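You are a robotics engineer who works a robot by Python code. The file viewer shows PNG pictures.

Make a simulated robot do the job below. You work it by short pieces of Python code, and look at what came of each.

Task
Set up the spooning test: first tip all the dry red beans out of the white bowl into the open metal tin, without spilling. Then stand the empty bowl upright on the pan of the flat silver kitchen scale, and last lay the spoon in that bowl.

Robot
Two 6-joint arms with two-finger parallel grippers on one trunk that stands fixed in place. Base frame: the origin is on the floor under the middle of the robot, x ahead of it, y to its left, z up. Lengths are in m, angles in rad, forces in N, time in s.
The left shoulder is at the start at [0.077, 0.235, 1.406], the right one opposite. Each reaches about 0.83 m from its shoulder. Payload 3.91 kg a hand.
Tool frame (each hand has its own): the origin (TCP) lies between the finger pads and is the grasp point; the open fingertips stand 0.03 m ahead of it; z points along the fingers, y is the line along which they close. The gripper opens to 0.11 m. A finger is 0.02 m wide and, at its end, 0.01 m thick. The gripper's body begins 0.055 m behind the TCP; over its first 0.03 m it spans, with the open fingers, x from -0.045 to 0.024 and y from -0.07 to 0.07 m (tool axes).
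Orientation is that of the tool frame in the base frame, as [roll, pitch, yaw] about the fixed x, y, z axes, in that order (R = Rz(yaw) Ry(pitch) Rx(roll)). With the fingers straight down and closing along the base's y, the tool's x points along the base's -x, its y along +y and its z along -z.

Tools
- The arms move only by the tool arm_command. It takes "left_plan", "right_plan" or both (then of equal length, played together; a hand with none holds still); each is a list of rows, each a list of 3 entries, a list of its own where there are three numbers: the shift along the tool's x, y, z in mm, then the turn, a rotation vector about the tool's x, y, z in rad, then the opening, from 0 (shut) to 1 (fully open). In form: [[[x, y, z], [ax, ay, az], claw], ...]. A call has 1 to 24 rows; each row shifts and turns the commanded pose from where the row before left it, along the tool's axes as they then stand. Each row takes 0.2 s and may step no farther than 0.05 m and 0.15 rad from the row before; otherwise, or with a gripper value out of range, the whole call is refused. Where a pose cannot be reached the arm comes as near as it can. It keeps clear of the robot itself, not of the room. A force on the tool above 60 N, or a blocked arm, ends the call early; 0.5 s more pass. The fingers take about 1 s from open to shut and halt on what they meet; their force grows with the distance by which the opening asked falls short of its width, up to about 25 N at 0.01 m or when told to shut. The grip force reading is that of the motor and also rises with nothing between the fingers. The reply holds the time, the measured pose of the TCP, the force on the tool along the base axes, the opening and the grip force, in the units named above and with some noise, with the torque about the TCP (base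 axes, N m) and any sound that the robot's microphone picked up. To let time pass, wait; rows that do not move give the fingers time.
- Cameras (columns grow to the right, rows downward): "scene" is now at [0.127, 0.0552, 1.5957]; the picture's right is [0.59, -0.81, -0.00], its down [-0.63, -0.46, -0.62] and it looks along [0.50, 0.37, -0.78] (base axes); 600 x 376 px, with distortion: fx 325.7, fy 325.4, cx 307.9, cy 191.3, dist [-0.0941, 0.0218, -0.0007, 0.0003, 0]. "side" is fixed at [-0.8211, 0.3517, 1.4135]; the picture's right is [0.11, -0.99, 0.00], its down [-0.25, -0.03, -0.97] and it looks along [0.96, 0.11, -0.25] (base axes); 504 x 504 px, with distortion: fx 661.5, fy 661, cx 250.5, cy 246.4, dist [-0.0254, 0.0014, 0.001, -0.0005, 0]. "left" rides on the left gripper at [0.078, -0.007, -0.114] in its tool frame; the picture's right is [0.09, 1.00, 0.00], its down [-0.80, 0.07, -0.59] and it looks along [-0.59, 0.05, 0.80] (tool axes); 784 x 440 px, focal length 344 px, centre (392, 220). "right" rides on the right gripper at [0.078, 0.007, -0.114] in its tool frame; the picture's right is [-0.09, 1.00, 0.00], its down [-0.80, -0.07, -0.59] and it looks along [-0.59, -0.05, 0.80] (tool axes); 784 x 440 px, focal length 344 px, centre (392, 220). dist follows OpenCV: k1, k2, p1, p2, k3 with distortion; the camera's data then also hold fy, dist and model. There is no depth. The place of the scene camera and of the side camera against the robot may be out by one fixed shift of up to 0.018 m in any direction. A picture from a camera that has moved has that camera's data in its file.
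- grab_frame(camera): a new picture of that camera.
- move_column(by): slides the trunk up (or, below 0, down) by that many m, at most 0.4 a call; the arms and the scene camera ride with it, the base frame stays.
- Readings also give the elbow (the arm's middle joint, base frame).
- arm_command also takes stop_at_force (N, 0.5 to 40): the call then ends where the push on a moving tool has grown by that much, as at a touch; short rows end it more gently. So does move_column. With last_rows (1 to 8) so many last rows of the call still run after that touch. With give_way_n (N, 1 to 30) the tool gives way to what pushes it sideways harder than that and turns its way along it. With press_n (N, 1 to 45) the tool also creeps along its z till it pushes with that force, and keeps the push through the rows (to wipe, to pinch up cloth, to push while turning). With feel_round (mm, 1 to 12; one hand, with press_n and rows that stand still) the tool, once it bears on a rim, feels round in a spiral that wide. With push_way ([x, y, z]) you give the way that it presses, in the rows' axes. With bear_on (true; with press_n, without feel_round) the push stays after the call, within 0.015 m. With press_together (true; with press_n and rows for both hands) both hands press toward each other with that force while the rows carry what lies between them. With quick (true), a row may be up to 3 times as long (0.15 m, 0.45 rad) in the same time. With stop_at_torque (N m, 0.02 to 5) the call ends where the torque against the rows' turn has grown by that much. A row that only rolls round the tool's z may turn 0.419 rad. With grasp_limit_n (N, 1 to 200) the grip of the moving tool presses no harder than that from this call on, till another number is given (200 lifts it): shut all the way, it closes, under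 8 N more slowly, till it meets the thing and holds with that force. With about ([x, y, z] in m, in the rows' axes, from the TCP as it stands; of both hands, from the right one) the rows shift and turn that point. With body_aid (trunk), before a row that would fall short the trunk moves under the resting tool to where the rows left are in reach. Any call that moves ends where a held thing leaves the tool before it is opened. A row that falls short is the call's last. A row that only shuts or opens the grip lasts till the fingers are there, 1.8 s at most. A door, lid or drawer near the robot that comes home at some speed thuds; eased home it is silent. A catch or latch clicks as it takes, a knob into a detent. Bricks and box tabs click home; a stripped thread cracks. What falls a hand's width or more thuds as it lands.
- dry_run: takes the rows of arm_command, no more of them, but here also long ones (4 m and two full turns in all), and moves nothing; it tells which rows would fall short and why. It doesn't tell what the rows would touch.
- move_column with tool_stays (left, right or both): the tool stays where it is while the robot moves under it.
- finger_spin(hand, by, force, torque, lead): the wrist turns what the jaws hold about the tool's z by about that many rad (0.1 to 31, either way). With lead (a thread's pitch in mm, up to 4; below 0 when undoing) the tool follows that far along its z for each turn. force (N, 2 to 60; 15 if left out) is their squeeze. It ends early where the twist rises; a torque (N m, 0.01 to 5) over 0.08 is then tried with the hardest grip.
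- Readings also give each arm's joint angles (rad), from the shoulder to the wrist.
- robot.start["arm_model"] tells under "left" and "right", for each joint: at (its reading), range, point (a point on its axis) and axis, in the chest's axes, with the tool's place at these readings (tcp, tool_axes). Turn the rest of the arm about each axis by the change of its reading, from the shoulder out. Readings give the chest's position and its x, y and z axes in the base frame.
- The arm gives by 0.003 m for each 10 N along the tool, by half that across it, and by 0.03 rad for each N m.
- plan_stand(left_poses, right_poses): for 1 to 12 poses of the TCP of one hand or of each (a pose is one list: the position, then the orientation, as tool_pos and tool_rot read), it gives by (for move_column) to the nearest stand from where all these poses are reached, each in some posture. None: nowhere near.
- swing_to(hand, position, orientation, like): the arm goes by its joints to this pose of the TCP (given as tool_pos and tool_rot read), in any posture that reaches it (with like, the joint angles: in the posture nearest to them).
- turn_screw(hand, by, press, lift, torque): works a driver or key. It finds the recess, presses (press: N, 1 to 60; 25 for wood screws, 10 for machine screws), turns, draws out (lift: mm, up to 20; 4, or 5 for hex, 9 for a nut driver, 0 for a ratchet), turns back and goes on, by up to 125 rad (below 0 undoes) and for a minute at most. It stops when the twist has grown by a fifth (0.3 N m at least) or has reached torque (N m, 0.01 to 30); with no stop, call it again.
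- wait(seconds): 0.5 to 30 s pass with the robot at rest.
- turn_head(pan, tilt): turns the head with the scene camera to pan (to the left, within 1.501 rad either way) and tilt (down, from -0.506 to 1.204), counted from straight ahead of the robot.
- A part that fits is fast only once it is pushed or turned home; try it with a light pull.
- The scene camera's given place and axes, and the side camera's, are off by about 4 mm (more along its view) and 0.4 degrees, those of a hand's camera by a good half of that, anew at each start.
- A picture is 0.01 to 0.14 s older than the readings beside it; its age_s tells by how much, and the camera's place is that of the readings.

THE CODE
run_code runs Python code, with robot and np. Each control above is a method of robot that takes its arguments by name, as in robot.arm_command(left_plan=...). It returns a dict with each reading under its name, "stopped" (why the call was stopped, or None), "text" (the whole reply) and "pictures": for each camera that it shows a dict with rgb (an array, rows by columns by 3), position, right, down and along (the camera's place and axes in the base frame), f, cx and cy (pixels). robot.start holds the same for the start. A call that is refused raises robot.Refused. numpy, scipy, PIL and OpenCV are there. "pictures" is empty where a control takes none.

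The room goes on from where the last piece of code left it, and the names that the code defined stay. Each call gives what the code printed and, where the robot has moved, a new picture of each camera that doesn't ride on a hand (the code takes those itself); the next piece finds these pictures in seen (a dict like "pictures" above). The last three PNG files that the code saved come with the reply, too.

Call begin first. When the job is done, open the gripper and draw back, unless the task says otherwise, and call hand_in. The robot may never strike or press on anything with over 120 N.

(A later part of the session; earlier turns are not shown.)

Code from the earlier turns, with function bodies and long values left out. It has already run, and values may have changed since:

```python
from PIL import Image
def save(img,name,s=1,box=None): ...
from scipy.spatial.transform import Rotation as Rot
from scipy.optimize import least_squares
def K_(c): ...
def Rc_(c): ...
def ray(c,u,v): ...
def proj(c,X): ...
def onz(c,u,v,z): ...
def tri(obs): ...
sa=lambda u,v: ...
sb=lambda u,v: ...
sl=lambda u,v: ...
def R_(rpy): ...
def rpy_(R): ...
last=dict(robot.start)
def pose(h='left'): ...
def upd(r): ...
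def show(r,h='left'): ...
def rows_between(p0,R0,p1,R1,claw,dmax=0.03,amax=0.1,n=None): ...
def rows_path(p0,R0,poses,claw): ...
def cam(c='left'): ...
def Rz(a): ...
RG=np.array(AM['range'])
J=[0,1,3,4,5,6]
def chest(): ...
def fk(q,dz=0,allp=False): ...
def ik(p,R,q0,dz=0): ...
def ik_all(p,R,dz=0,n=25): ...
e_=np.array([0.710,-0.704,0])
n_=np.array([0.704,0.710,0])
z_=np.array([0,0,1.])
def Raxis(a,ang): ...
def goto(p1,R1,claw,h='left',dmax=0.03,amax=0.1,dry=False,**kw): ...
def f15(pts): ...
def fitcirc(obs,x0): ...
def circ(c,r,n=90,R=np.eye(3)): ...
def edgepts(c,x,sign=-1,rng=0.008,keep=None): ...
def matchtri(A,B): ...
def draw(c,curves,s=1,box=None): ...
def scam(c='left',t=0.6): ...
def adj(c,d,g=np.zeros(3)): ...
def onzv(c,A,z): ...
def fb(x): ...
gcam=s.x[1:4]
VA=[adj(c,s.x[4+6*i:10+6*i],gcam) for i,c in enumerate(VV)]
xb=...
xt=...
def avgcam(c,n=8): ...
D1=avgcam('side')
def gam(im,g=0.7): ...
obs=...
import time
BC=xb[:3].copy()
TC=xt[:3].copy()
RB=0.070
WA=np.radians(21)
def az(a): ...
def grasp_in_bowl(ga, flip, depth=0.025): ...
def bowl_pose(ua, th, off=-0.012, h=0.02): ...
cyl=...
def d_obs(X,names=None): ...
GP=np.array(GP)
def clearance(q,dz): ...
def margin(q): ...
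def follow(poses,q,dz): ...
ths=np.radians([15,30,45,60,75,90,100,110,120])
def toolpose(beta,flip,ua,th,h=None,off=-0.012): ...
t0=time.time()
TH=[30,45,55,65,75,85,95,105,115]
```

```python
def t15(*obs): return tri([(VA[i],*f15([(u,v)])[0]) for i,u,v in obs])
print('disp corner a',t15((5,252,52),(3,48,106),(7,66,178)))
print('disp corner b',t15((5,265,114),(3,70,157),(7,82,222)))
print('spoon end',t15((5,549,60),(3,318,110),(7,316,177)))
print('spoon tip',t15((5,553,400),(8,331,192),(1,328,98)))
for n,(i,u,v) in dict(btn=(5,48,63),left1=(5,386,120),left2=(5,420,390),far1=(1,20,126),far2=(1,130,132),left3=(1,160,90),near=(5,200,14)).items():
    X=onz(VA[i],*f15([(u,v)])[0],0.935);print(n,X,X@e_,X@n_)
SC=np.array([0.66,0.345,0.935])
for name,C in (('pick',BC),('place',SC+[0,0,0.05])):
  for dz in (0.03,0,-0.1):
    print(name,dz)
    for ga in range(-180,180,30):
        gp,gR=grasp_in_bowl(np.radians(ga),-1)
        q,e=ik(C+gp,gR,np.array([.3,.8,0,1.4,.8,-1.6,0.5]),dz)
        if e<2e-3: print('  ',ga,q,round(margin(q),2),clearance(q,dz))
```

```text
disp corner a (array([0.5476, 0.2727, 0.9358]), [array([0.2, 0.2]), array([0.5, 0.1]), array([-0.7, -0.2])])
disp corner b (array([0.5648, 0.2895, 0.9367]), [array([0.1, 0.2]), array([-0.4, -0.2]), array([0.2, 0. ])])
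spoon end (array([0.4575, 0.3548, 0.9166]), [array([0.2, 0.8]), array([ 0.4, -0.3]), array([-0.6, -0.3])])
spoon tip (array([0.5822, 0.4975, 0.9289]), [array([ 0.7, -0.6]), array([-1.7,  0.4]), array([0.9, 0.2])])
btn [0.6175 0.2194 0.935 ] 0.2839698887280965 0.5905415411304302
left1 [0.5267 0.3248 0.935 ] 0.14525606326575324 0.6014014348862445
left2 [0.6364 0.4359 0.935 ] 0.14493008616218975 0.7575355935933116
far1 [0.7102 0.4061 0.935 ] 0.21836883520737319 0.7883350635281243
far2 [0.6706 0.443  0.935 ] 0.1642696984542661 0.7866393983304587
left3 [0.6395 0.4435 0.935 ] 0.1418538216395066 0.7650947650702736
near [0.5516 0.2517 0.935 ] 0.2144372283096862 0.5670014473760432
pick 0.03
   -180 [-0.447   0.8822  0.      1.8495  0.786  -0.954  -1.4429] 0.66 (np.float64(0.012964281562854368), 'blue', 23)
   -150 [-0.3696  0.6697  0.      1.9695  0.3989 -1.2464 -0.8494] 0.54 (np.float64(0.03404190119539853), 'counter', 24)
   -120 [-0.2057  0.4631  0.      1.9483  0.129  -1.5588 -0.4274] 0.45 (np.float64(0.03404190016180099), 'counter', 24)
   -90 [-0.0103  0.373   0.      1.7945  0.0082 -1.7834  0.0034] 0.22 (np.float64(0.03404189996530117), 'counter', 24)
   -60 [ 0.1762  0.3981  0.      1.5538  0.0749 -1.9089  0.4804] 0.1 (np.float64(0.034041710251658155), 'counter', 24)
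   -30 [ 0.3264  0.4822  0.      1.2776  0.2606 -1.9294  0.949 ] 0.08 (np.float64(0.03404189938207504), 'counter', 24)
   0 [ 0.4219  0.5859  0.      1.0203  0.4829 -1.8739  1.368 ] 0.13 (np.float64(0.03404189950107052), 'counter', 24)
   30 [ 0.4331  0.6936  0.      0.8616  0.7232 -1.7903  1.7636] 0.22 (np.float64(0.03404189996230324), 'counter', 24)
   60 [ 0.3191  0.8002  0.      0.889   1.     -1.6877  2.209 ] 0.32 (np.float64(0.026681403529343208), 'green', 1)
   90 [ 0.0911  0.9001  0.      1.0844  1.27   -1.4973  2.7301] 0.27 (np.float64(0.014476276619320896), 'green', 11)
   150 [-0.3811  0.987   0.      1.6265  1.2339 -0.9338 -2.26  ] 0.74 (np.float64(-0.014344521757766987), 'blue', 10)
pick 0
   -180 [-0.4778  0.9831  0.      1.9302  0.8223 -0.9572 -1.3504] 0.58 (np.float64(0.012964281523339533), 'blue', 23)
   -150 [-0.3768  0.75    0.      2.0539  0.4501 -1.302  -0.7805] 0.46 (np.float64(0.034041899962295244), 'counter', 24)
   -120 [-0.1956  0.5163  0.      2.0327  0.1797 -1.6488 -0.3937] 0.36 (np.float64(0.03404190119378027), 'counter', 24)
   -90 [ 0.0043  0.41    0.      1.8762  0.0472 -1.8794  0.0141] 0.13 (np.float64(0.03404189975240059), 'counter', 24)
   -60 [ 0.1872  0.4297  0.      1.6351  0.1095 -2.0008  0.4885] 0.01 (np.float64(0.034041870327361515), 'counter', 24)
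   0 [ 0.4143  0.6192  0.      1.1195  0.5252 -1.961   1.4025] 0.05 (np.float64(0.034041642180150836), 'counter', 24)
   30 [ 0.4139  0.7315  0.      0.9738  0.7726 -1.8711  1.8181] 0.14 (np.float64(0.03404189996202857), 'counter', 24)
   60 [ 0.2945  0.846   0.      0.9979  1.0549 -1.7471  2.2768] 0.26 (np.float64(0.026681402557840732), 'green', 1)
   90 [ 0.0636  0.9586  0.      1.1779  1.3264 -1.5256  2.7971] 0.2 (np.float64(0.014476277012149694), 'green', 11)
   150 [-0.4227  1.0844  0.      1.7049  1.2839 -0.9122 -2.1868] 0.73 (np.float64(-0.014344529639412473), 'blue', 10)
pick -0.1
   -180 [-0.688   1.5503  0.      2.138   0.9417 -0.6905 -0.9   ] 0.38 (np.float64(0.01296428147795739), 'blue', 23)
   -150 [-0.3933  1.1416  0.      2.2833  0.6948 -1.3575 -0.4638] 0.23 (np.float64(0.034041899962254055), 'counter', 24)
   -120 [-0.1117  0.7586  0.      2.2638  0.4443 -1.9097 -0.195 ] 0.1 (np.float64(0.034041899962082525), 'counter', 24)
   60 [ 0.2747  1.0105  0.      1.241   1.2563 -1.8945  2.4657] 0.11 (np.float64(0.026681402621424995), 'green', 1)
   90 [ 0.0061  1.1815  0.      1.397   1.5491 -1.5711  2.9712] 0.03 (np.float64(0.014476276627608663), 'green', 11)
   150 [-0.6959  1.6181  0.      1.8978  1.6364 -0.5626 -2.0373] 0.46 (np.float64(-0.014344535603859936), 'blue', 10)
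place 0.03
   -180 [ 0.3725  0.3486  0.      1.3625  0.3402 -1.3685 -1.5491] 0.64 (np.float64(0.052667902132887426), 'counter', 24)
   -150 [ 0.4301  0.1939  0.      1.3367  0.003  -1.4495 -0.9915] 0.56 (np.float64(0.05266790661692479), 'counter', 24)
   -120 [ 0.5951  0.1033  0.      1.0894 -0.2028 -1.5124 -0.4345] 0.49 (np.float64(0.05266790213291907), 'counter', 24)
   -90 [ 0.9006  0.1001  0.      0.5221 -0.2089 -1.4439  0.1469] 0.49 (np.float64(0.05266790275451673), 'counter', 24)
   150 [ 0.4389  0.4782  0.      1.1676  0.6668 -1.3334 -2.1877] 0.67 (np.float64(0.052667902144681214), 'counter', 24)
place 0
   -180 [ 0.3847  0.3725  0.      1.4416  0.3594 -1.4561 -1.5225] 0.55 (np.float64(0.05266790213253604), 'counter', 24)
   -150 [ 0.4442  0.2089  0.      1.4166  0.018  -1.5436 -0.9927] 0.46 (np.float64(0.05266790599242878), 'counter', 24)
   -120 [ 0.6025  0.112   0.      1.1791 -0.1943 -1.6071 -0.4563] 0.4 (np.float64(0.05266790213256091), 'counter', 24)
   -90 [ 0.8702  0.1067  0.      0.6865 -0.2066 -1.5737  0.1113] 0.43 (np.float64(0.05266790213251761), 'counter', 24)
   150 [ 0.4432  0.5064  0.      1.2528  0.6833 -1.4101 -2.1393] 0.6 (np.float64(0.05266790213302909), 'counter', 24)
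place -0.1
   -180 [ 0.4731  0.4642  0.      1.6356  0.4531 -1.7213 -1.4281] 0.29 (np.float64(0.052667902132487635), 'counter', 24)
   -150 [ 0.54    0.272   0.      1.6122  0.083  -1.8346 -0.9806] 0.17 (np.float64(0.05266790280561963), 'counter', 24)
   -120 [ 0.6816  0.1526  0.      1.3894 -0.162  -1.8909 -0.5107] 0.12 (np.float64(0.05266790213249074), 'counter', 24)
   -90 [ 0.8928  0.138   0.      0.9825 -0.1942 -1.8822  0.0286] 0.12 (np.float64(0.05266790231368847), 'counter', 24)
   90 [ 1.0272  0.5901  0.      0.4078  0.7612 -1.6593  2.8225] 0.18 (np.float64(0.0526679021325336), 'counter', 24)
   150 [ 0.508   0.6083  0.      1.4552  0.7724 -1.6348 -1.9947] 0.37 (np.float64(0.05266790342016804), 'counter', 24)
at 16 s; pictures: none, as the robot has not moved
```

```python
prof=np.array([(0.070,0.002),(0.0702,-0.002),(0.0675,-0.01),(0.0635,-0.02),(0.058,-0.03),(0.048,-0.04),(0.034,-0.046),(0.031,-0.05),(0,-0.05)])
pf=np.vstack([np.linspace(prof[i],prof[i+1],6,endpoint=False) for i in range(len(prof)-1)])
BP=np.vstack([circ([0,0,z],r,120) for r,z in pf])
def d_tin(X):
    rr=np.hypot(X[:,0]-TC[0],X[:,1]-TC[1])
    return np.hypot(np.maximum(np.abs(rr-0.048)-0.001,0),np.maximum(X[:,2]-TC[2],0))
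def hmin(th,off,gap):
    for h in np.arange(0.08,-0.03,-0.0005):
        bp,bR=bowl_pose(0,np.radians(th),off,h)
        if d_tin(bp+BP@bR.T).min()<gap: return h+0.0005
THs=np.arange(20,121,10)
Hs=np.array([hmin(th,-0.014,0.008) for th in THs]);print(np.c_[THs,Hs])
BETA=155
def ua_of(th): return np.interp(th,[20,30,45,55,70,90,115],[165,180,197,205,210,216,222])
def planned(th,off=-0.014,dh=0):
    return bowl_pose(np.radians(ua_of(th)),np.radians(th),off,np.interp(th,THs,Hs)+dh)
gpB,gRB=grasp_in_bowl(np.radians(BETA),-1)
def report(bposes,q,dz=0):
    for lab,(bp,bR) in bposes:
        q,e=ik(bp+bR@gpB,bR@gRB,q,dz);X=bp+BP[::7]@bR.T
        D=d_obs(X);k=min(D,key=lambda k:D[k].min())
        c=clearance(q,dz)
        print(lab,q,'err %.4f marg %.2f arm %.3f %s bowl %.3f %s tin %.3f'%(e,margin(q),c[0],c[1],D[k].min(),k,d_tin(X).min()))
    return q
ua0=-100-BETA+360
b0=(BC,Rz(np.radians(ua0)))
def bl(c,ua,th): return np.array(c,float),Rz(np.radians(ua))@Raxis([0,1,0],np.radians(th))
L=[('pick',b0),('lift',bl(BC+[0.01,-0.01,.05],ua0,0)),('t1',bl([.45,.47,1.05],ua0+10,15)),('t2',bl([.53,.55,1.07],145,20))]+[(th,planned(th,dh=np.interp(th,[20,45],[.012,0]))) for th in (20,30,40,45,50,55,60,70,80,90,100,110,115)]
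q=report(L,np.array(last['left_joint angles']))
```

```text
[[ 20.       0.0385]
 [ 30.       0.031 ]
 [ 40.       0.024 ]
 [ 50.       0.018 ]
 [ 60.       0.013 ]
 [ 70.       0.007 ]
 [ 80.       0.0015]
 [ 90.      -0.0045]
 [100.      -0.006 ]
 [110.      -0.0055]
 [120.      -0.0045]]
pick [-0.0619  0.4289  0.      1.9406  0.0698 -1.8151 -0.1304] err 0.0000 marg 0.19 arm 0.034 counter bowl -0.001 counter tin 0.090
lift [ 0.0115  0.4629  0.      2.0456  0.1127 -1.9913 -0.1124] err 0.0000 marg 0.02 arm 0.084 counter bowl 0.049 counter tin 0.095
t1 [ 0.2083  0.6527  0.      1.9258  0.5715 -1.9737  0.2426] err 0.0000 marg 0.03 arm 0.125 blue bowl 0.077 counter tin 0.081
t2 [ 0.5308  0.7318  0.      1.3517  0.5852 -1.8169  0.4989] err 0.0000 marg 0.19 arm 0.137 blue bowl 0.095 counter tin 0.028
20 [ 1.1362  0.695   0.      0.1229  0.3143 -1.3022  0.4139] err 0.0006 marg 0.09 arm 0.111 timer bowl 0.068 timer tin 0.021
30 [ 1.1589  0.7552  0.      0.0349  0.4016 -1.1429  0.5906] err 0.0015 marg 0.00 arm 0.090 bottle bowl 0.048 bottle tin 0.015
40 [ 1.1312  0.7945  0.      0.0349  0.4656 -1.0157  0.7423] err 0.0205 marg 0.00 arm 0.076 bottle bowl 0.039 bottle tin 0.011
45 [ 1.1159  0.8064  0.      0.0349  0.4737 -0.945   0.8323] err 0.0328 marg 0.00 arm 0.066 bottle bowl 0.037 bottle tin 0.008
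50 [ 1.103   0.8143  0.      0.0349  0.4791 -0.8758  0.8986] err 0.0484 marg 0.00 arm 0.059 bottle bowl 0.038 bottle tin 0.009
55 [ 1.0895  0.8165  0.      0.0349  0.4643 -0.8008  0.9807] err 0.0646 marg 0.00 arm 0.052 bottle bowl 0.039 bottle tin 0.009
60 [ 1.0712  0.8162  0.      0.0349  0.476  -0.7186  1.011 ] err 0.0828 marg 0.00 arm 0.045 bottle bowl 0.043 bottle tin 0.009
70 [ 1.0174  0.7973  0.      0.0349  0.457  -0.5067  1.1172] err 0.1175 marg 0.00 arm 0.033 bottle bowl 0.053 bottle tin 0.008
80 [ 0.931   0.7411  0.      0.0349  0.0829 -0.2012  1.5831] err 0.1465 marg 0.00 arm 0.032 bottle bowl 0.064 bottle tin 0.008
90 [ 0.0909  0.8172  0.      1.5715 -0.2451 -0.9026  2.279 ] err 0.0000 marg 0.72 arm 0.087 green bowl 0.069 counter tin 0.008
100 [ 0.0301  0.7297  0.      1.5989 -0.5888 -0.8726  2.5063] err 0.0000 marg 0.50 arm 0.076 green bowl 0.060 green tin 0.008
110 [-0.0026  0.6298  0.      1.5723 -0.9599 -0.8646  2.7482] err 0.0000 marg 0.25 arm 0.073 green bowl 0.050 green tin 0.008
115 [-0.0085  0.5799  0.      1.5374 -1.1511 -0.8752  2.8794] err 0.0000 marg 0.12 arm 0.073 green bowl 0.045 green tin 0.008
at 16 s; pictures: none, as the robot has not moved
```

```python
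def ua_of(th): return np.interp(th,[20,30,40,45,50,55,70,90,115],[145,160,180,190,198,204,210,215,218])
GA=-115
ua0=GA-BETA+360
b0=(BC,Rz(np.radians(ua0)))
L=[('pick',b0),('lift',bl(BC+[0.0,-0.0,.03],ua0,0)),('lift2',bl(BC+[0.02,0.0,.07],ua0,8)),('t1',bl([.46,.51,1.06],ua0+20,16)),('t2',bl([.53,.56,1.07],135,20))]+[(th,planned(th,dh=np.interp(th,[20,45],[.012,0]))) for th in (20,30,35,40,45,50,55,60,70,80,90,100,110,115)]
q=report(L,np.array(last['left_joint angles']))
gp,gR=grasp_in_bowl(np.radians(GA),-1)
PG=BC+gp;RG_=gR
pre=PG-RG_[:,2]*0.075
print(PG,pre,rpy_(RG_))
goto(pre,RG_,0.3,dry=True)
```

```text
pick [-0.1624  0.4881  0.      2.0149  0.1451 -1.6954 -0.3306] err 0.0000 marg 0.31 arm 0.034 counter bowl -0.001 counter tin 0.090
lift [-0.1436  0.5454  0.      2.0921  0.2048 -1.7855 -0.2916] err 0.0000 marg 0.22 arm 0.064 counter bowl 0.029 counter tin 0.090
lift2 [-0.0569  0.7563  0.      2.121   0.5704 -1.8285 -0.1207] err 0.0000 marg 0.18 arm 0.113 counter bowl 0.058 blue tin 0.086
t1 [ 0.193   0.81    0.      1.8608  0.7405 -1.855   0.1637] err 0.0000 marg 0.15 arm 0.130 blue bowl 0.086 counter tin 0.052
t2 [ 0.4892  0.7695  0.      1.3907  0.649  -1.794   0.3427] err 0.0000 marg 0.21 arm 0.134 blue bowl 0.095 counter tin 0.026
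20 [ 0.7525  0.7109  0.      0.8969  0.4905 -1.6376  0.2947] err 0.0000 marg 0.37 arm 0.139 timer bowl 0.078 timer tin 0.021
30 [ 0.7651  0.7738  0.      0.8118  0.6065 -1.4848  0.5007] err 0.0000 marg 0.52 arm 0.115 bottle bowl 0.073 timer tin 0.015
35 [ 0.758   0.802   0.      0.7873  0.6333 -1.3974  0.65  ] err 0.0000 marg 0.61 arm 0.103 bottle bowl 0.061 bottle tin 0.013
40 [ 0.7242  0.8284  0.      0.8097  0.641  -1.3176  0.8242] err 0.0000 marg 0.69 arm 0.098 bottle bowl 0.050 bottle tin 0.011
45 [ 0.6713  0.8508  0.      0.868   0.6182 -1.249   1.0263] err 0.0000 marg 0.76 arm 0.098 bottle bowl 0.043 bottle tin 0.008
50 [ 0.6021  0.8711  0.      0.963   0.5772 -1.2002  1.2239] err 0.0000 marg 0.81 arm 0.094 bottle bowl 0.040 bottle tin 0.009
55 [ 0.5278  0.8866  0.      1.0689  0.5198 -1.1609  1.4043] err 0.0000 marg 0.85 arm 0.088 bottle bowl 0.040 bottle tin 0.009
60 [ 0.4438  0.9023  0.      1.1838  0.4792 -1.1123  1.5285] err 0.0000 marg 0.89 arm 0.090 bottle bowl 0.044 bottle tin 0.009
70 [ 0.298   0.9101  0.      1.3661  0.3154 -1.0204  1.7886] err 0.0000 marg 0.99 arm 0.099 bottle bowl 0.053 bottle tin 0.008
80 [ 0.1749  0.8877  0.      1.4991  0.0776 -0.9404  2.034 ] err 0.0000 marg 0.97 arm 0.103 green bowl 0.064 bottle tin 0.008
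90 [ 0.0829  0.8244  0.      1.5748 -0.2336 -0.8851  2.2746] err 0.0000 marg 0.73 arm 0.086 green bowl 0.069 counter tin 0.008
100 [ 0.0107  0.7474  0.      1.6066 -0.5731 -0.8329  2.5113] err 0.0000 marg 0.49 arm 0.074 green bowl 0.062 green tin 0.008
110 [-0.0342  0.6575  0.      1.5859 -0.9526 -0.8064  2.7773] err 0.0000 marg 0.22 arm 0.067 green bowl 0.052 green tin 0.008
115 [-0.0461  0.6117  0.      1.5549 -1.1525 -0.8102  2.9244] err 0.0000 marg 0.08 arm 0.066 green bowl 0.048 green tin 0.008
[0.3556 0.4195 0.971 ] [0.3442 0.3951 1.0411] [2.7751 0.     2.7053]
DRY: left hand would fall short: row 1, 2, 4, 6, 8, 10, 12 (row 1: joint 5 at its end (1 is at the shoulder); short by 0.005 m and 0.052 rad; another posture of the arm reaches the last pose; with body_aid the robot looks for a place from which the rows are in reach)
at 16 s; pictures: scene, side
```

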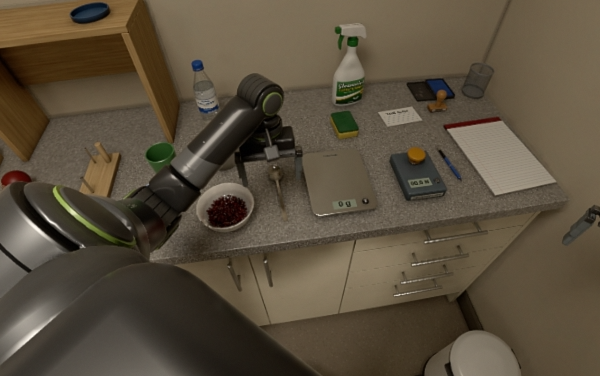

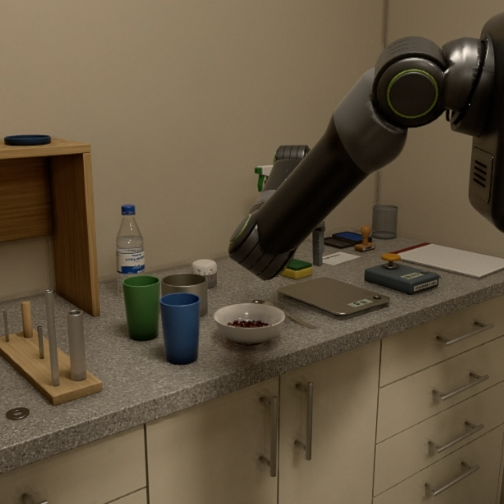

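```python
from scipy.spatial.transform import Slerp
def densify(wps,dmax=0.025,amax=0.08,start=None):
    p0,R0=start or pose();out=[]
    for p1,R1 in wps:
        p1=np.array(p1,float);rv=Rot.from_matrix(R0.T@R1).as_rotvec()
        n=max(1,int(np.ceil(max(np.linalg.norm(p1-p0)/dmax,np.linalg.norm(rv)/amax))))
        for i in range(1,n+1): out.append((p0+(p1-p0)*i/n,R0@Rot.from_rotvec(rv*i/n).as_matrix()))
        p0,R0=p1,R1
    return out
def check(poses,verbose=False):
    q=np.array(last['left_joint angles']);worst=[0,9,(9,)]
    for p,R in poses:
        q,e=ik(p,R,q);c=clearance(q,0)
        if verbose: print(q,round(e,4),c)
        worst=[max(worst[0],e),min(worst[1],margin(q)),min(worst[2],c)]
    return worst,q
def run(poses,claw,dry=False,**kw):
    w,q=check(poses);print('model: err %.4f margin %.2f clear %s'%tuple(w),q,len(poses))
    rows=rows_path(*pose(),poses,claw)
    for i in range(0,len(rows),24):
        d=robot.dry_run(left_plan=rows[i:i+24])
        if 'every row is in reach' not in d['text']: print('DRY',i,d['text']);return None
        if dry: print(d['text']);return None
        r=upd(robot.arm_command(left_plan=rows[i:i+24],**kw))
        if r['stopped']: break
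    show(r);return r
p0,R0=pose()
W=[(p0+[0.005,0.02,0.0],Raxis(e_,np.radians(12))@R0),(pre+[0,0,0.01],RG_)]
r=run(densify(W),0.3)
C1=scam();
cur=[circ(xb[:3],xb[3])]
Image.fromarray(draw(C1,cur,1.5)).save('c.png')
```

```text
model: err 0.0003 margin 0.00 clear (np.float64(0.11406043253732247), 'counter', 24) [-0.1048  0.5545  0.      2.2675  0.2328 -1.9938 -0.2475] 19
t 20.2 stop None pos [0.3412, 0.3934, 1.051] rot [2.773, 0.0, 2.705] F [0.1, -0.6, -0.2] T [0.0, 0.0, 0.04] w 0.0332 g 0.0 q [-0.117, 0.538, 0.0, 2.292, 0.209, -2.004, -0.257]
at 21 s; pictures: scene, side, c.png
```

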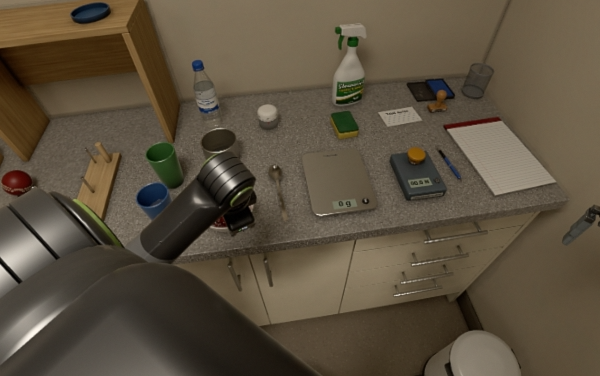

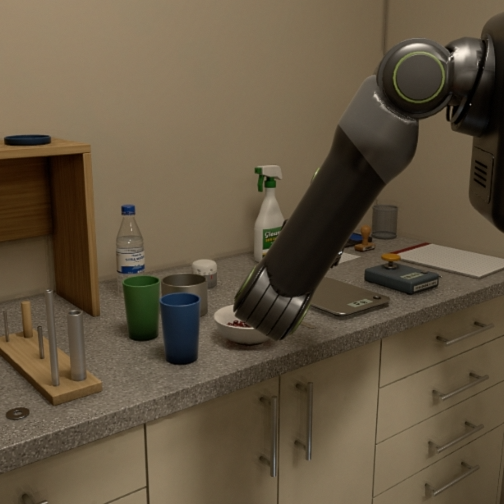

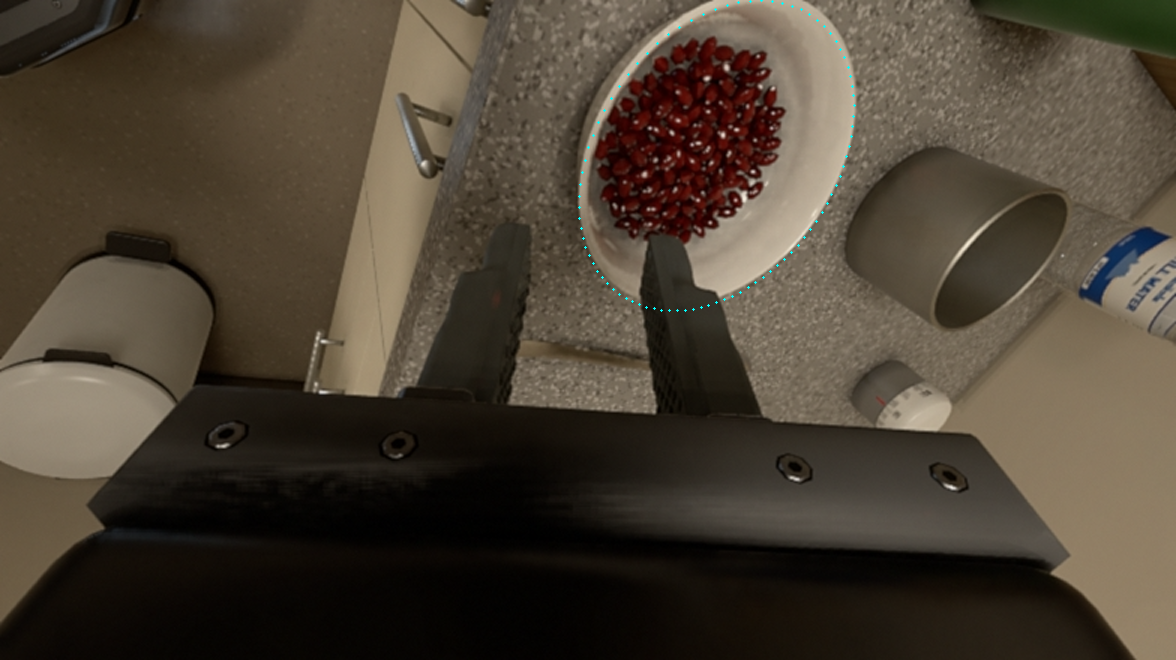

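```python
print(last['left_elbow'])
r=run(densify([(PG-RG_[:,2]*0.035,RG_)],dmax=0.012),0.27)
C2=scam();show(last);Image.fromarray(draw(C2,cur,1.5)).save('b.png')
r=run(densify([(PG,RG_)],dmax=0.008),0.24,stop_at_force=4)
C3=scam();show(last);Image.fromarray(draw(C3,cur,1.5)).save('c.png')
print(PG)
```

```text
[0.06, 0.4162, 1.1058]
model: err 0.0000 margin 0.05 clear (np.float64(0.06671721488971595), 'counter', 24) [-0.148   0.5021  0.      2.1239  0.1636 -1.8174 -0.308 ] 5
t 22.1 stop None pos [0.3526, 0.4088, 1.0057] rot [2.773, 0.0, 2.706] F [0.3, 0.5, 0.1] T [-0.02, 0.0, 0.02] w 0.0299 g 0.1 q [-0.152, 0.499, 0.0, 2.14, 0.157, -1.826, -0.305]
t 22.7 stop None pos [0.3525, 0.4085, 1.006] rot [2.773, 0.0, 2.706] F [0.4, 0.4, 0.2] T [-0.01, -0.04, 0.0] w 0.0299 g 0.0 q [-0.152, 0.499, 0.0, 2.14, 0.157, -1.826, -0.305]
model: err 0.0000 margin 0.21 clear (np.float64(0.034041899962284586), 'counter', 24) [-0.1602  0.4828  0.      2.0122  0.1404 -1.6961 -0.3337] 5
t 24.7 stop None pos [0.3542, 0.4201, 0.9683] rot [2.776, -0.001, 2.705] F [-0.5, -0.1, 0.2] T [0.03, 0.0, 0.01] w 0.0267 g 0.1 q [-0.173, 0.48, 0.0, 2.025, 0.133, -1.693, -0.332]
t 25.3 stop None pos [0.3544, 0.4202, 0.9684] rot [2.776, -0.001, 2.705] F [0.5, 0.6, 0.8] T [0.0, 0.0, 0.0] w 0.0267 g 0.1 q [-0.173, 0.48, 0.0, 2.025, 0.134, -1.693, -0.33]
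[0.3556 0.4195 0.971 ]
at 25 s; pictures: scene, side, b.png, c.png
```

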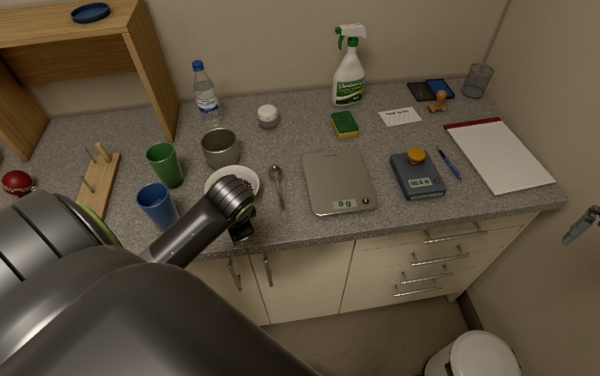

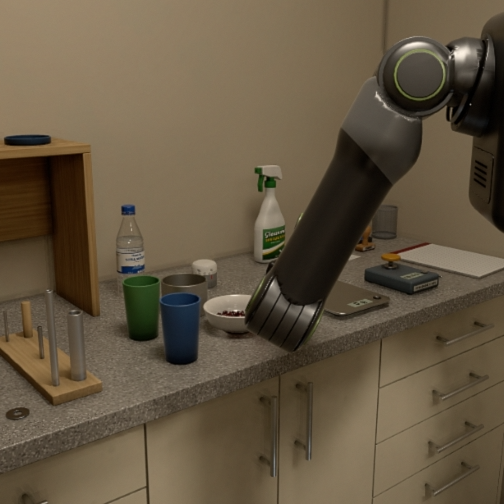

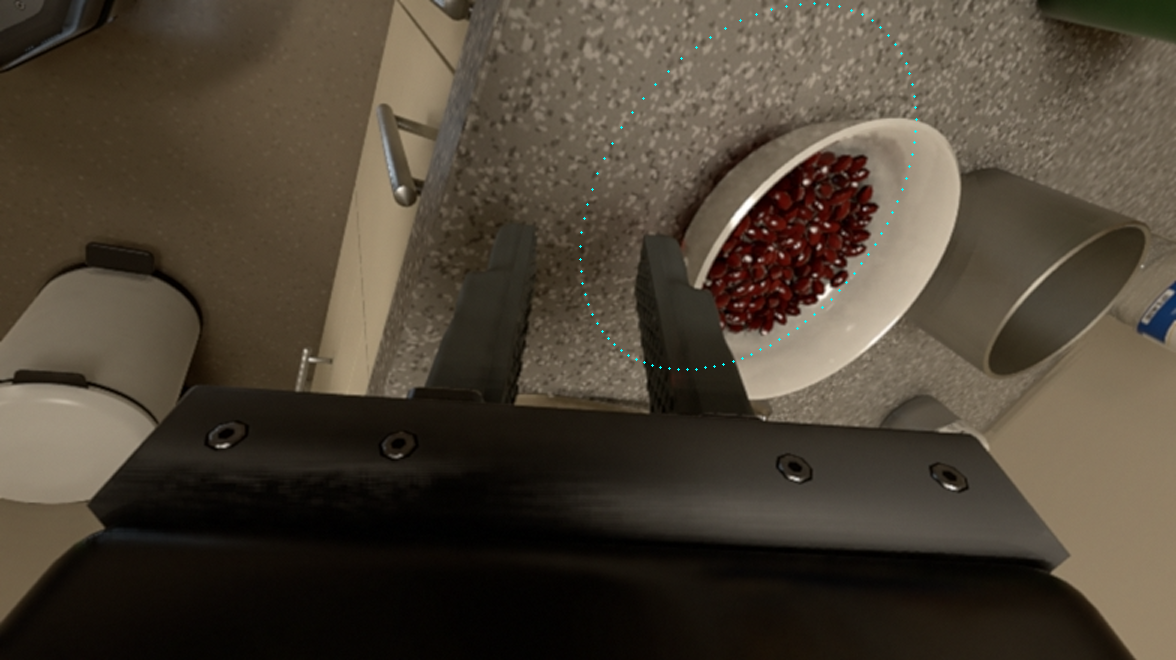

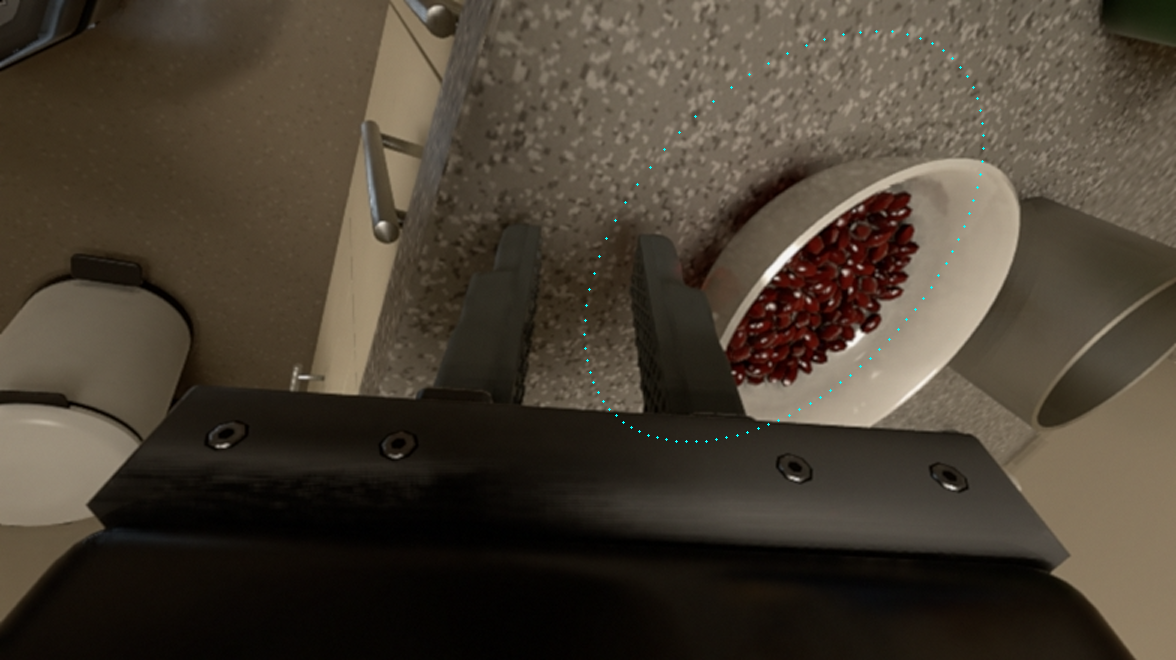

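```python
print(r['text'])
p0,R0=pose()
r=run(densify([(p0-R0[:,2]*0.05+[0.003,0,0],R0)],dmax=0.008),0.24)
C4=scam();show(last)
A2,A3,A4=[adj(c,np.zeros(6),gcam) for c in (C2,C3,C4)]
def fitc_fixed(obs,x0,z,rad):
    def f(x):
        return [np.hypot(*(onz(c,u,v,z)[:2]-x))-rad for c,pts in obs for u,v in pts]
    s=least_squares(f,x0);return np.r_[s.x,z,rad],np.std(s.fun)
x2,sd=fitc_fixed([(A2,f15([(900,118),(945,137),(961,190),(945,255),(900,325),(830,375),(770,398)]))],[.43,.52],.9664,.07);print(x2,sd)
x3,sd=fitc_fixed([(A3,f15([(970,158),(1008,175),(1020,215),(1000,285),(950,360),(875,425)]))],[.43,.52],.9664,.07);print(x3,sd)
Image.fromarray(draw(A4,[circ(x3[:3],.07),circ(xt[:3],xt[3])],1.5)).save('c.png')
S1=avgcam('scene',3);save(S1['rgb'],'a.png',4,(120,90,400,260))
```

```text
time_s: 24.7
left_tool_pos: [0.3542, 0.4201, 0.9683]
left_tool_rot: [2.776, -0.001, 2.705]
left_ft_force: [-0.5, -0.1, 0.2]
left_wrist_torque: [0.03, 0.0, 0.01]
left_width: 0.0267
left_grip_force: 0.1
left_joint angles: [-0.173, 0.48, 0.0, 2.025, 0.133, -1.693, -0.332]
left_elbow: [0.0375, 0.3954, 1.0968]
right_tool_pos: [0.6407, -0.2338, 1.1157]
right_tool_rot: [-3.141, -0.001, 3.141]
right_ft_force: [-0.5, -0.6, 1.0]
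right_wrist_torque: [0.02, 0.01, -0.02]
right_width: 0.1102
right_grip_force: 0.0
right_joint angles: [0.853, 0.199, 0.0, 1.192, 0.239, -2.023, 0.147]
right_elbow: [0.3711, -0.2681, 1.2021]
left joints allow a turn about the tool's z of: [2.618, -3.316]
trunk travel left (down, up): [-0.901, 0.039]
chest position: [0.0055, 0.0016, 1.4057]
chest axes: [[1.0, 0.0, -0.0036], [0.0, 1.0, -0.0008], [0.0036, 0.0008, 1.0]]
head pan, tilt: [0.628, 0.894]
model: err 0.0000 margin 0.14 clear (np.float64(0.03807079871583609), 'counter', 24) [-0.1355  0.5071  0.      2.1575  0.1722 -1.8635 -0.3005] 7
t 27.1 stop None pos [0.3495, 0.4043, 1.0166] rot [2.776, -0.001, 2.705] F [0.0, -0.6, -0.3] T [-0.06, -0.01, 0.04] w 0.0267 g 0.0 q [-0.141, 0.506, 0.0, 2.178, 0.168, -1.874, -0.295]
t 27.7 stop None pos [0.3494, 0.4044, 1.0165] rot [2.776, -0.001, 2.705] F [-0.5, -0.2, -0.1] T [-0.01, -0.01, -0.03] w 0.0267 g 0.0 q [-0.143, 0.506, 0.0, 2.178, 0.168, -1.874, -0.297]
[0.4359 0.514  0.9664 0.07  ] 0.00157068324823397
[0.4321 0.5094 0.9664 0.07  ] 0.0005456881199863719
at 28 s; pictures: scene, side, c.png, a.png
```

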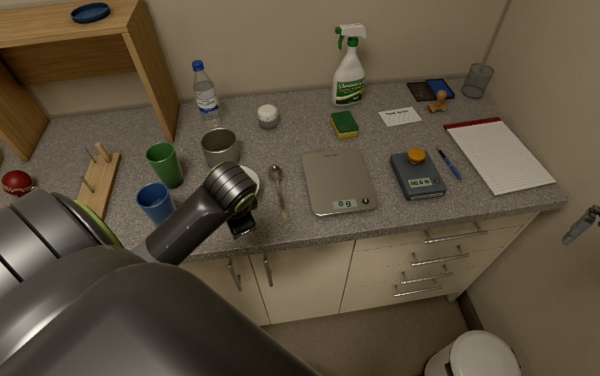

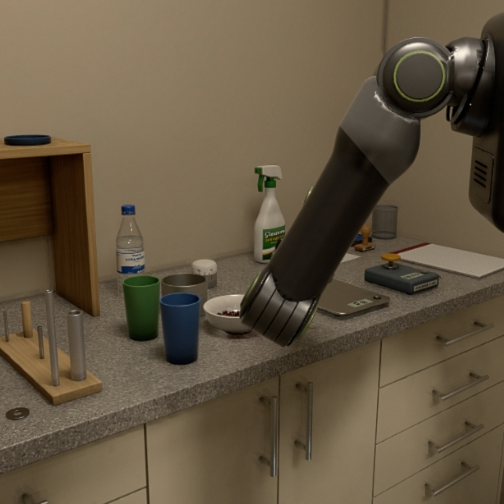

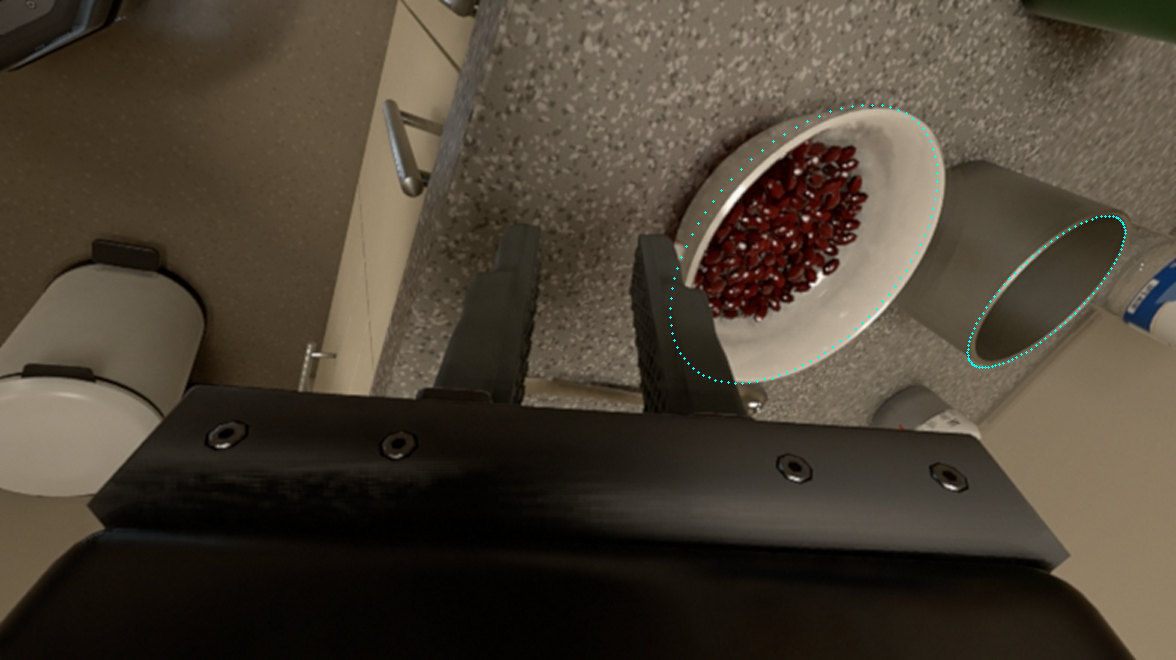

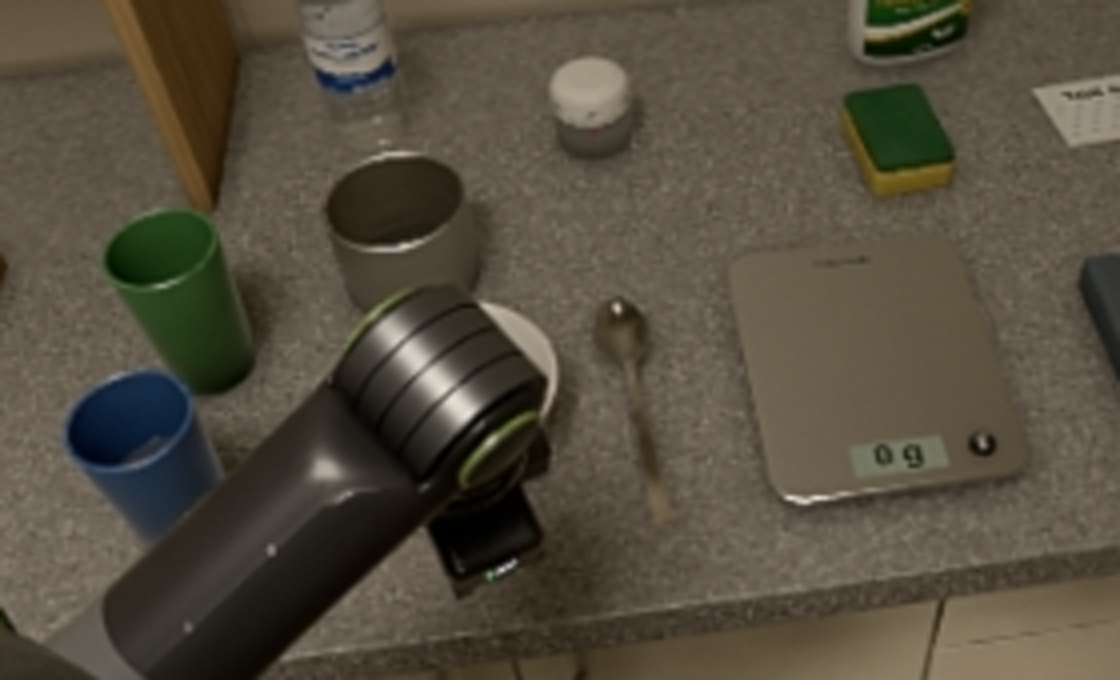

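```python
BC=np.array([.435,.513,.9664]);PG=BC+gp
p0,R0=pose()
r=run(densify([(p0+[0.004,0.008,0.015],R0),(PG-RG_[:,2]*0.066,RG_)],dmax=0.012),0.27)
C5=scam();show(last);A5=adj(C5,np.zeros(6),gcam)
def edge_valid(c,x,rng=0.004,mask=None):
    return [p for p in edgepts(c,x,rng=rng,keep=250) if mask is None or mask(*p)]
mk=lambda u,v: not(u<490 and v>145)
x5=np.r_[BC,.07]
for it in range(3):
    pts=edge_valid(A5,x5,0.004,mk);x5,sd=fitc_fixed([(A5,pts)],x5[:2],.9664,.07);print(x5,sd,len(pts))
Image.fromarray(draw(A5,[circ(x5[:3],.07),circ(xt[:3],xt[3])],2.5,(300,0,784,290))).save('c.png')
```

```text
model: err 0.0000 margin 0.11 clear (np.float64(0.08700000000400278), 'counter', 24) [-0.0047  0.5973  0.      2.0427  0.2732 -1.8696 -0.2855] 6
t 29.3 stop None pos [0.3955, 0.4272, 1.032] rot [2.777, -0.001, 2.709] F [0.5, 0.0, -0.2] T [-0.02, -0.01, -0.01] w 0.03 g 0.0 q [-0.012, 0.595, 0.0, 2.063, 0.269, -1.881, -0.281]
t 29.9 stop None pos [0.3956, 0.4272, 1.032] rot [2.777, -0.001, 2.709] F [0.2, 0.6, 0.9] T [-0.01, 0.0, 0.01] w 0.03 g 0.0 q [-0.012, 0.595, 0.0, 2.061, 0.269, -1.88, -0.281]
[0.434  0.5127 0.9664 0.07  ] 0.0003095478395236451 55
[0.434  0.5126 0.9664 0.07  ] 0.000546688905016047 55
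[0.434  0.5127 0.9664 0.07  ] 0.0005890195139505045 55
at 30 s; pictures: scene, side, c.png
```

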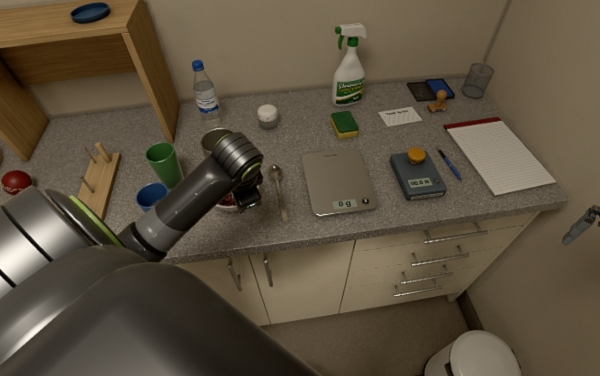

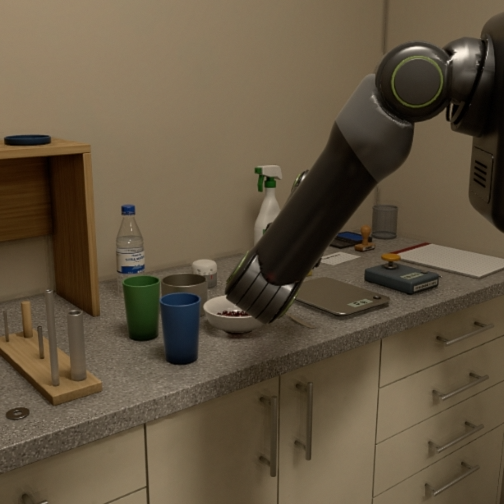

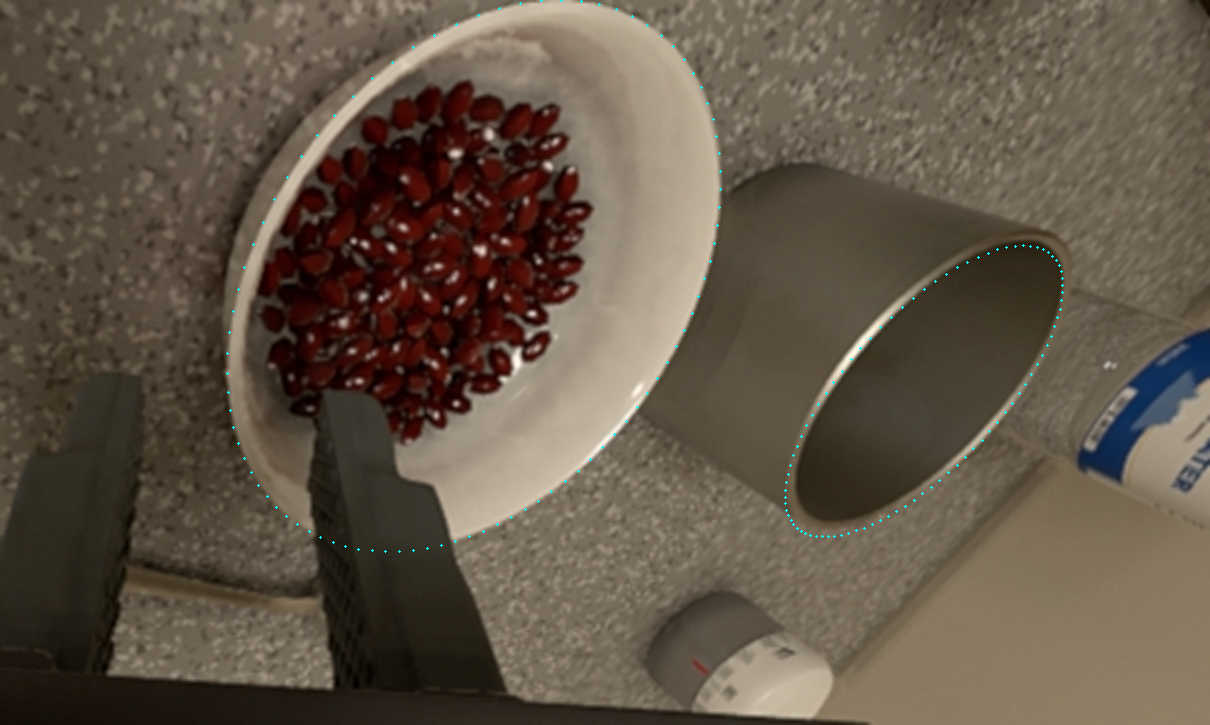

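```python
BC=x5[:3].copy();PG=BC+gp
r=run(densify([(PG-RG_[:,2]*0.034,RG_)],dmax=0.008),0.27,stop_at_force=3)
C6=scam();show(last);A6=adj(C6,np.zeros(6),gcam)
x6=x5.copy()
for it in range(2):
    pts=edge_valid(A6,x6,0.004,mk);x6,sd=fitc_fixed([(A6,pts)],x6[:2],.9664,.07);print(x6,sd,len(pts))
Image.fromarray(draw(A6,[circ(x6[:3],.07),circ(xt[:3],xt[3])],2.5,(300,0,784,290))).save('c.png')
```

```text
model: err 0.0000 margin 0.16 clear (np.float64(0.06580963663340068), 'counter', 24) [-0.0246  0.5788  0.      1.9489  0.2458 -1.7609 -0.3169] 4
t 31.5 stop None pos [0.4019, 0.4389, 1.003] rot [2.777, -0.001, 2.704] F [-0.1, 0.3, 0.6] T [0.01, -0.02, 0.0] w 0.03 g 0.1 q [-0.03, 0.572, 0.0, 1.969, 0.237, -1.775, -0.314]
t 32.1 stop None pos [0.4018, 0.4388, 1.0032] rot [2.776, -0.002, 2.705] F [0.1, 0.1, 0.0] T [-0.01, 0.02, 0.01] w 0.03 g 0.0 q [-0.03, 0.572, 0.0, 1.969, 0.237, -1.775, -0.312]
[0.4344 0.5134 0.9664 0.07  ] 0.0008826061598933975 55
[0.4344 0.5135 0.9664 0.07  ] 0.00060773848325927 56
at 32 s; pictures: scene, side, c.png
```

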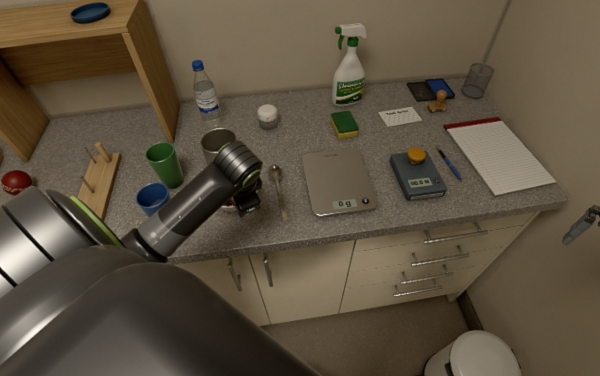

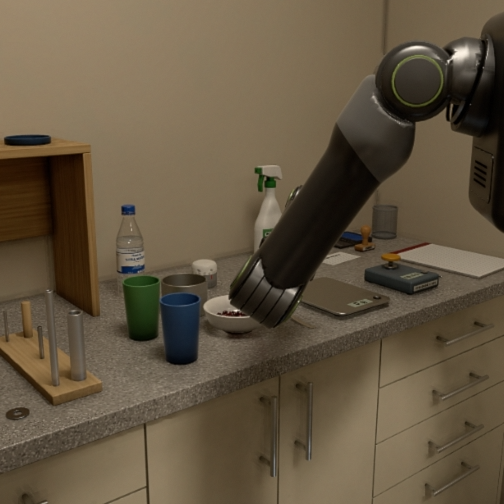

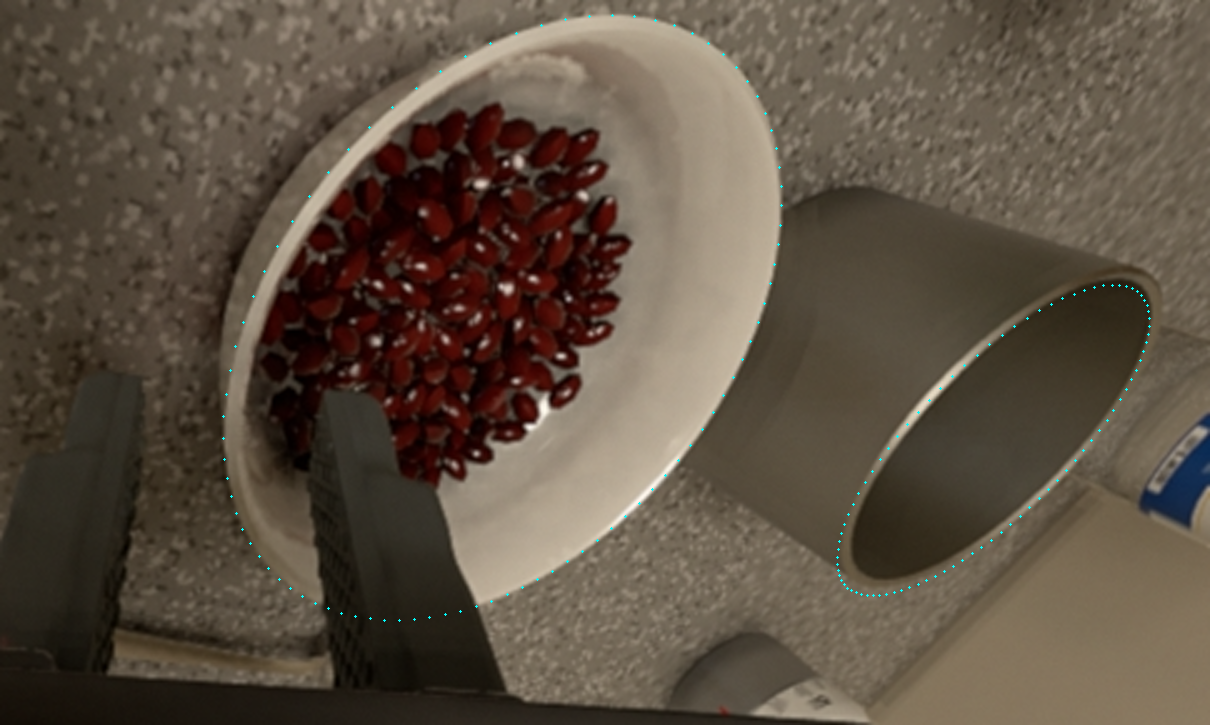

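```python
BC=x6[:3].copy();PG=BC+gp
r=run(densify([(PG+[0,0,0.0005],RG_)],dmax=0.008),0.24,stop_at_force=3)
C7=scam();show(last);A7=adj(C7,np.zeros(6),gcam);print(PG)
Image.fromarray(draw(A7,[circ(x6[:3],.07)],2.5,(300,0,784,290))).save('c.png')
```

```text
model: err 0.0000 margin 0.27 clear (np.float64(0.034567902132491404), 'counter', 24) [-0.0301  0.5562  0.      1.8385  0.2194 -1.6499 -0.3493] 5
t 33.9 stop None pos [0.4027, 0.4506, 0.9719] rot [2.773, 0.0, 2.699] F [-0.2, 0.9, 0.1] T [-0.02, -0.01, -0.02] w 0.0269 g 0.1 q [-0.047, 0.555, 0.0, 1.868, 0.211, -1.655, -0.346]
t 34.5 stop None pos [0.4028, 0.4505, 0.9723] rot [2.773, 0.0, 2.699] F [-0.3, -0.1, 0.4] T [0.0, -0.01, 0.02] w 0.0269 g 0.1 q [-0.047, 0.553, 0.0, 1.869, 0.211, -1.655, -0.346]
[0.4049 0.4502 0.9711]
at 34 s; pictures: scene, side, c.png
```

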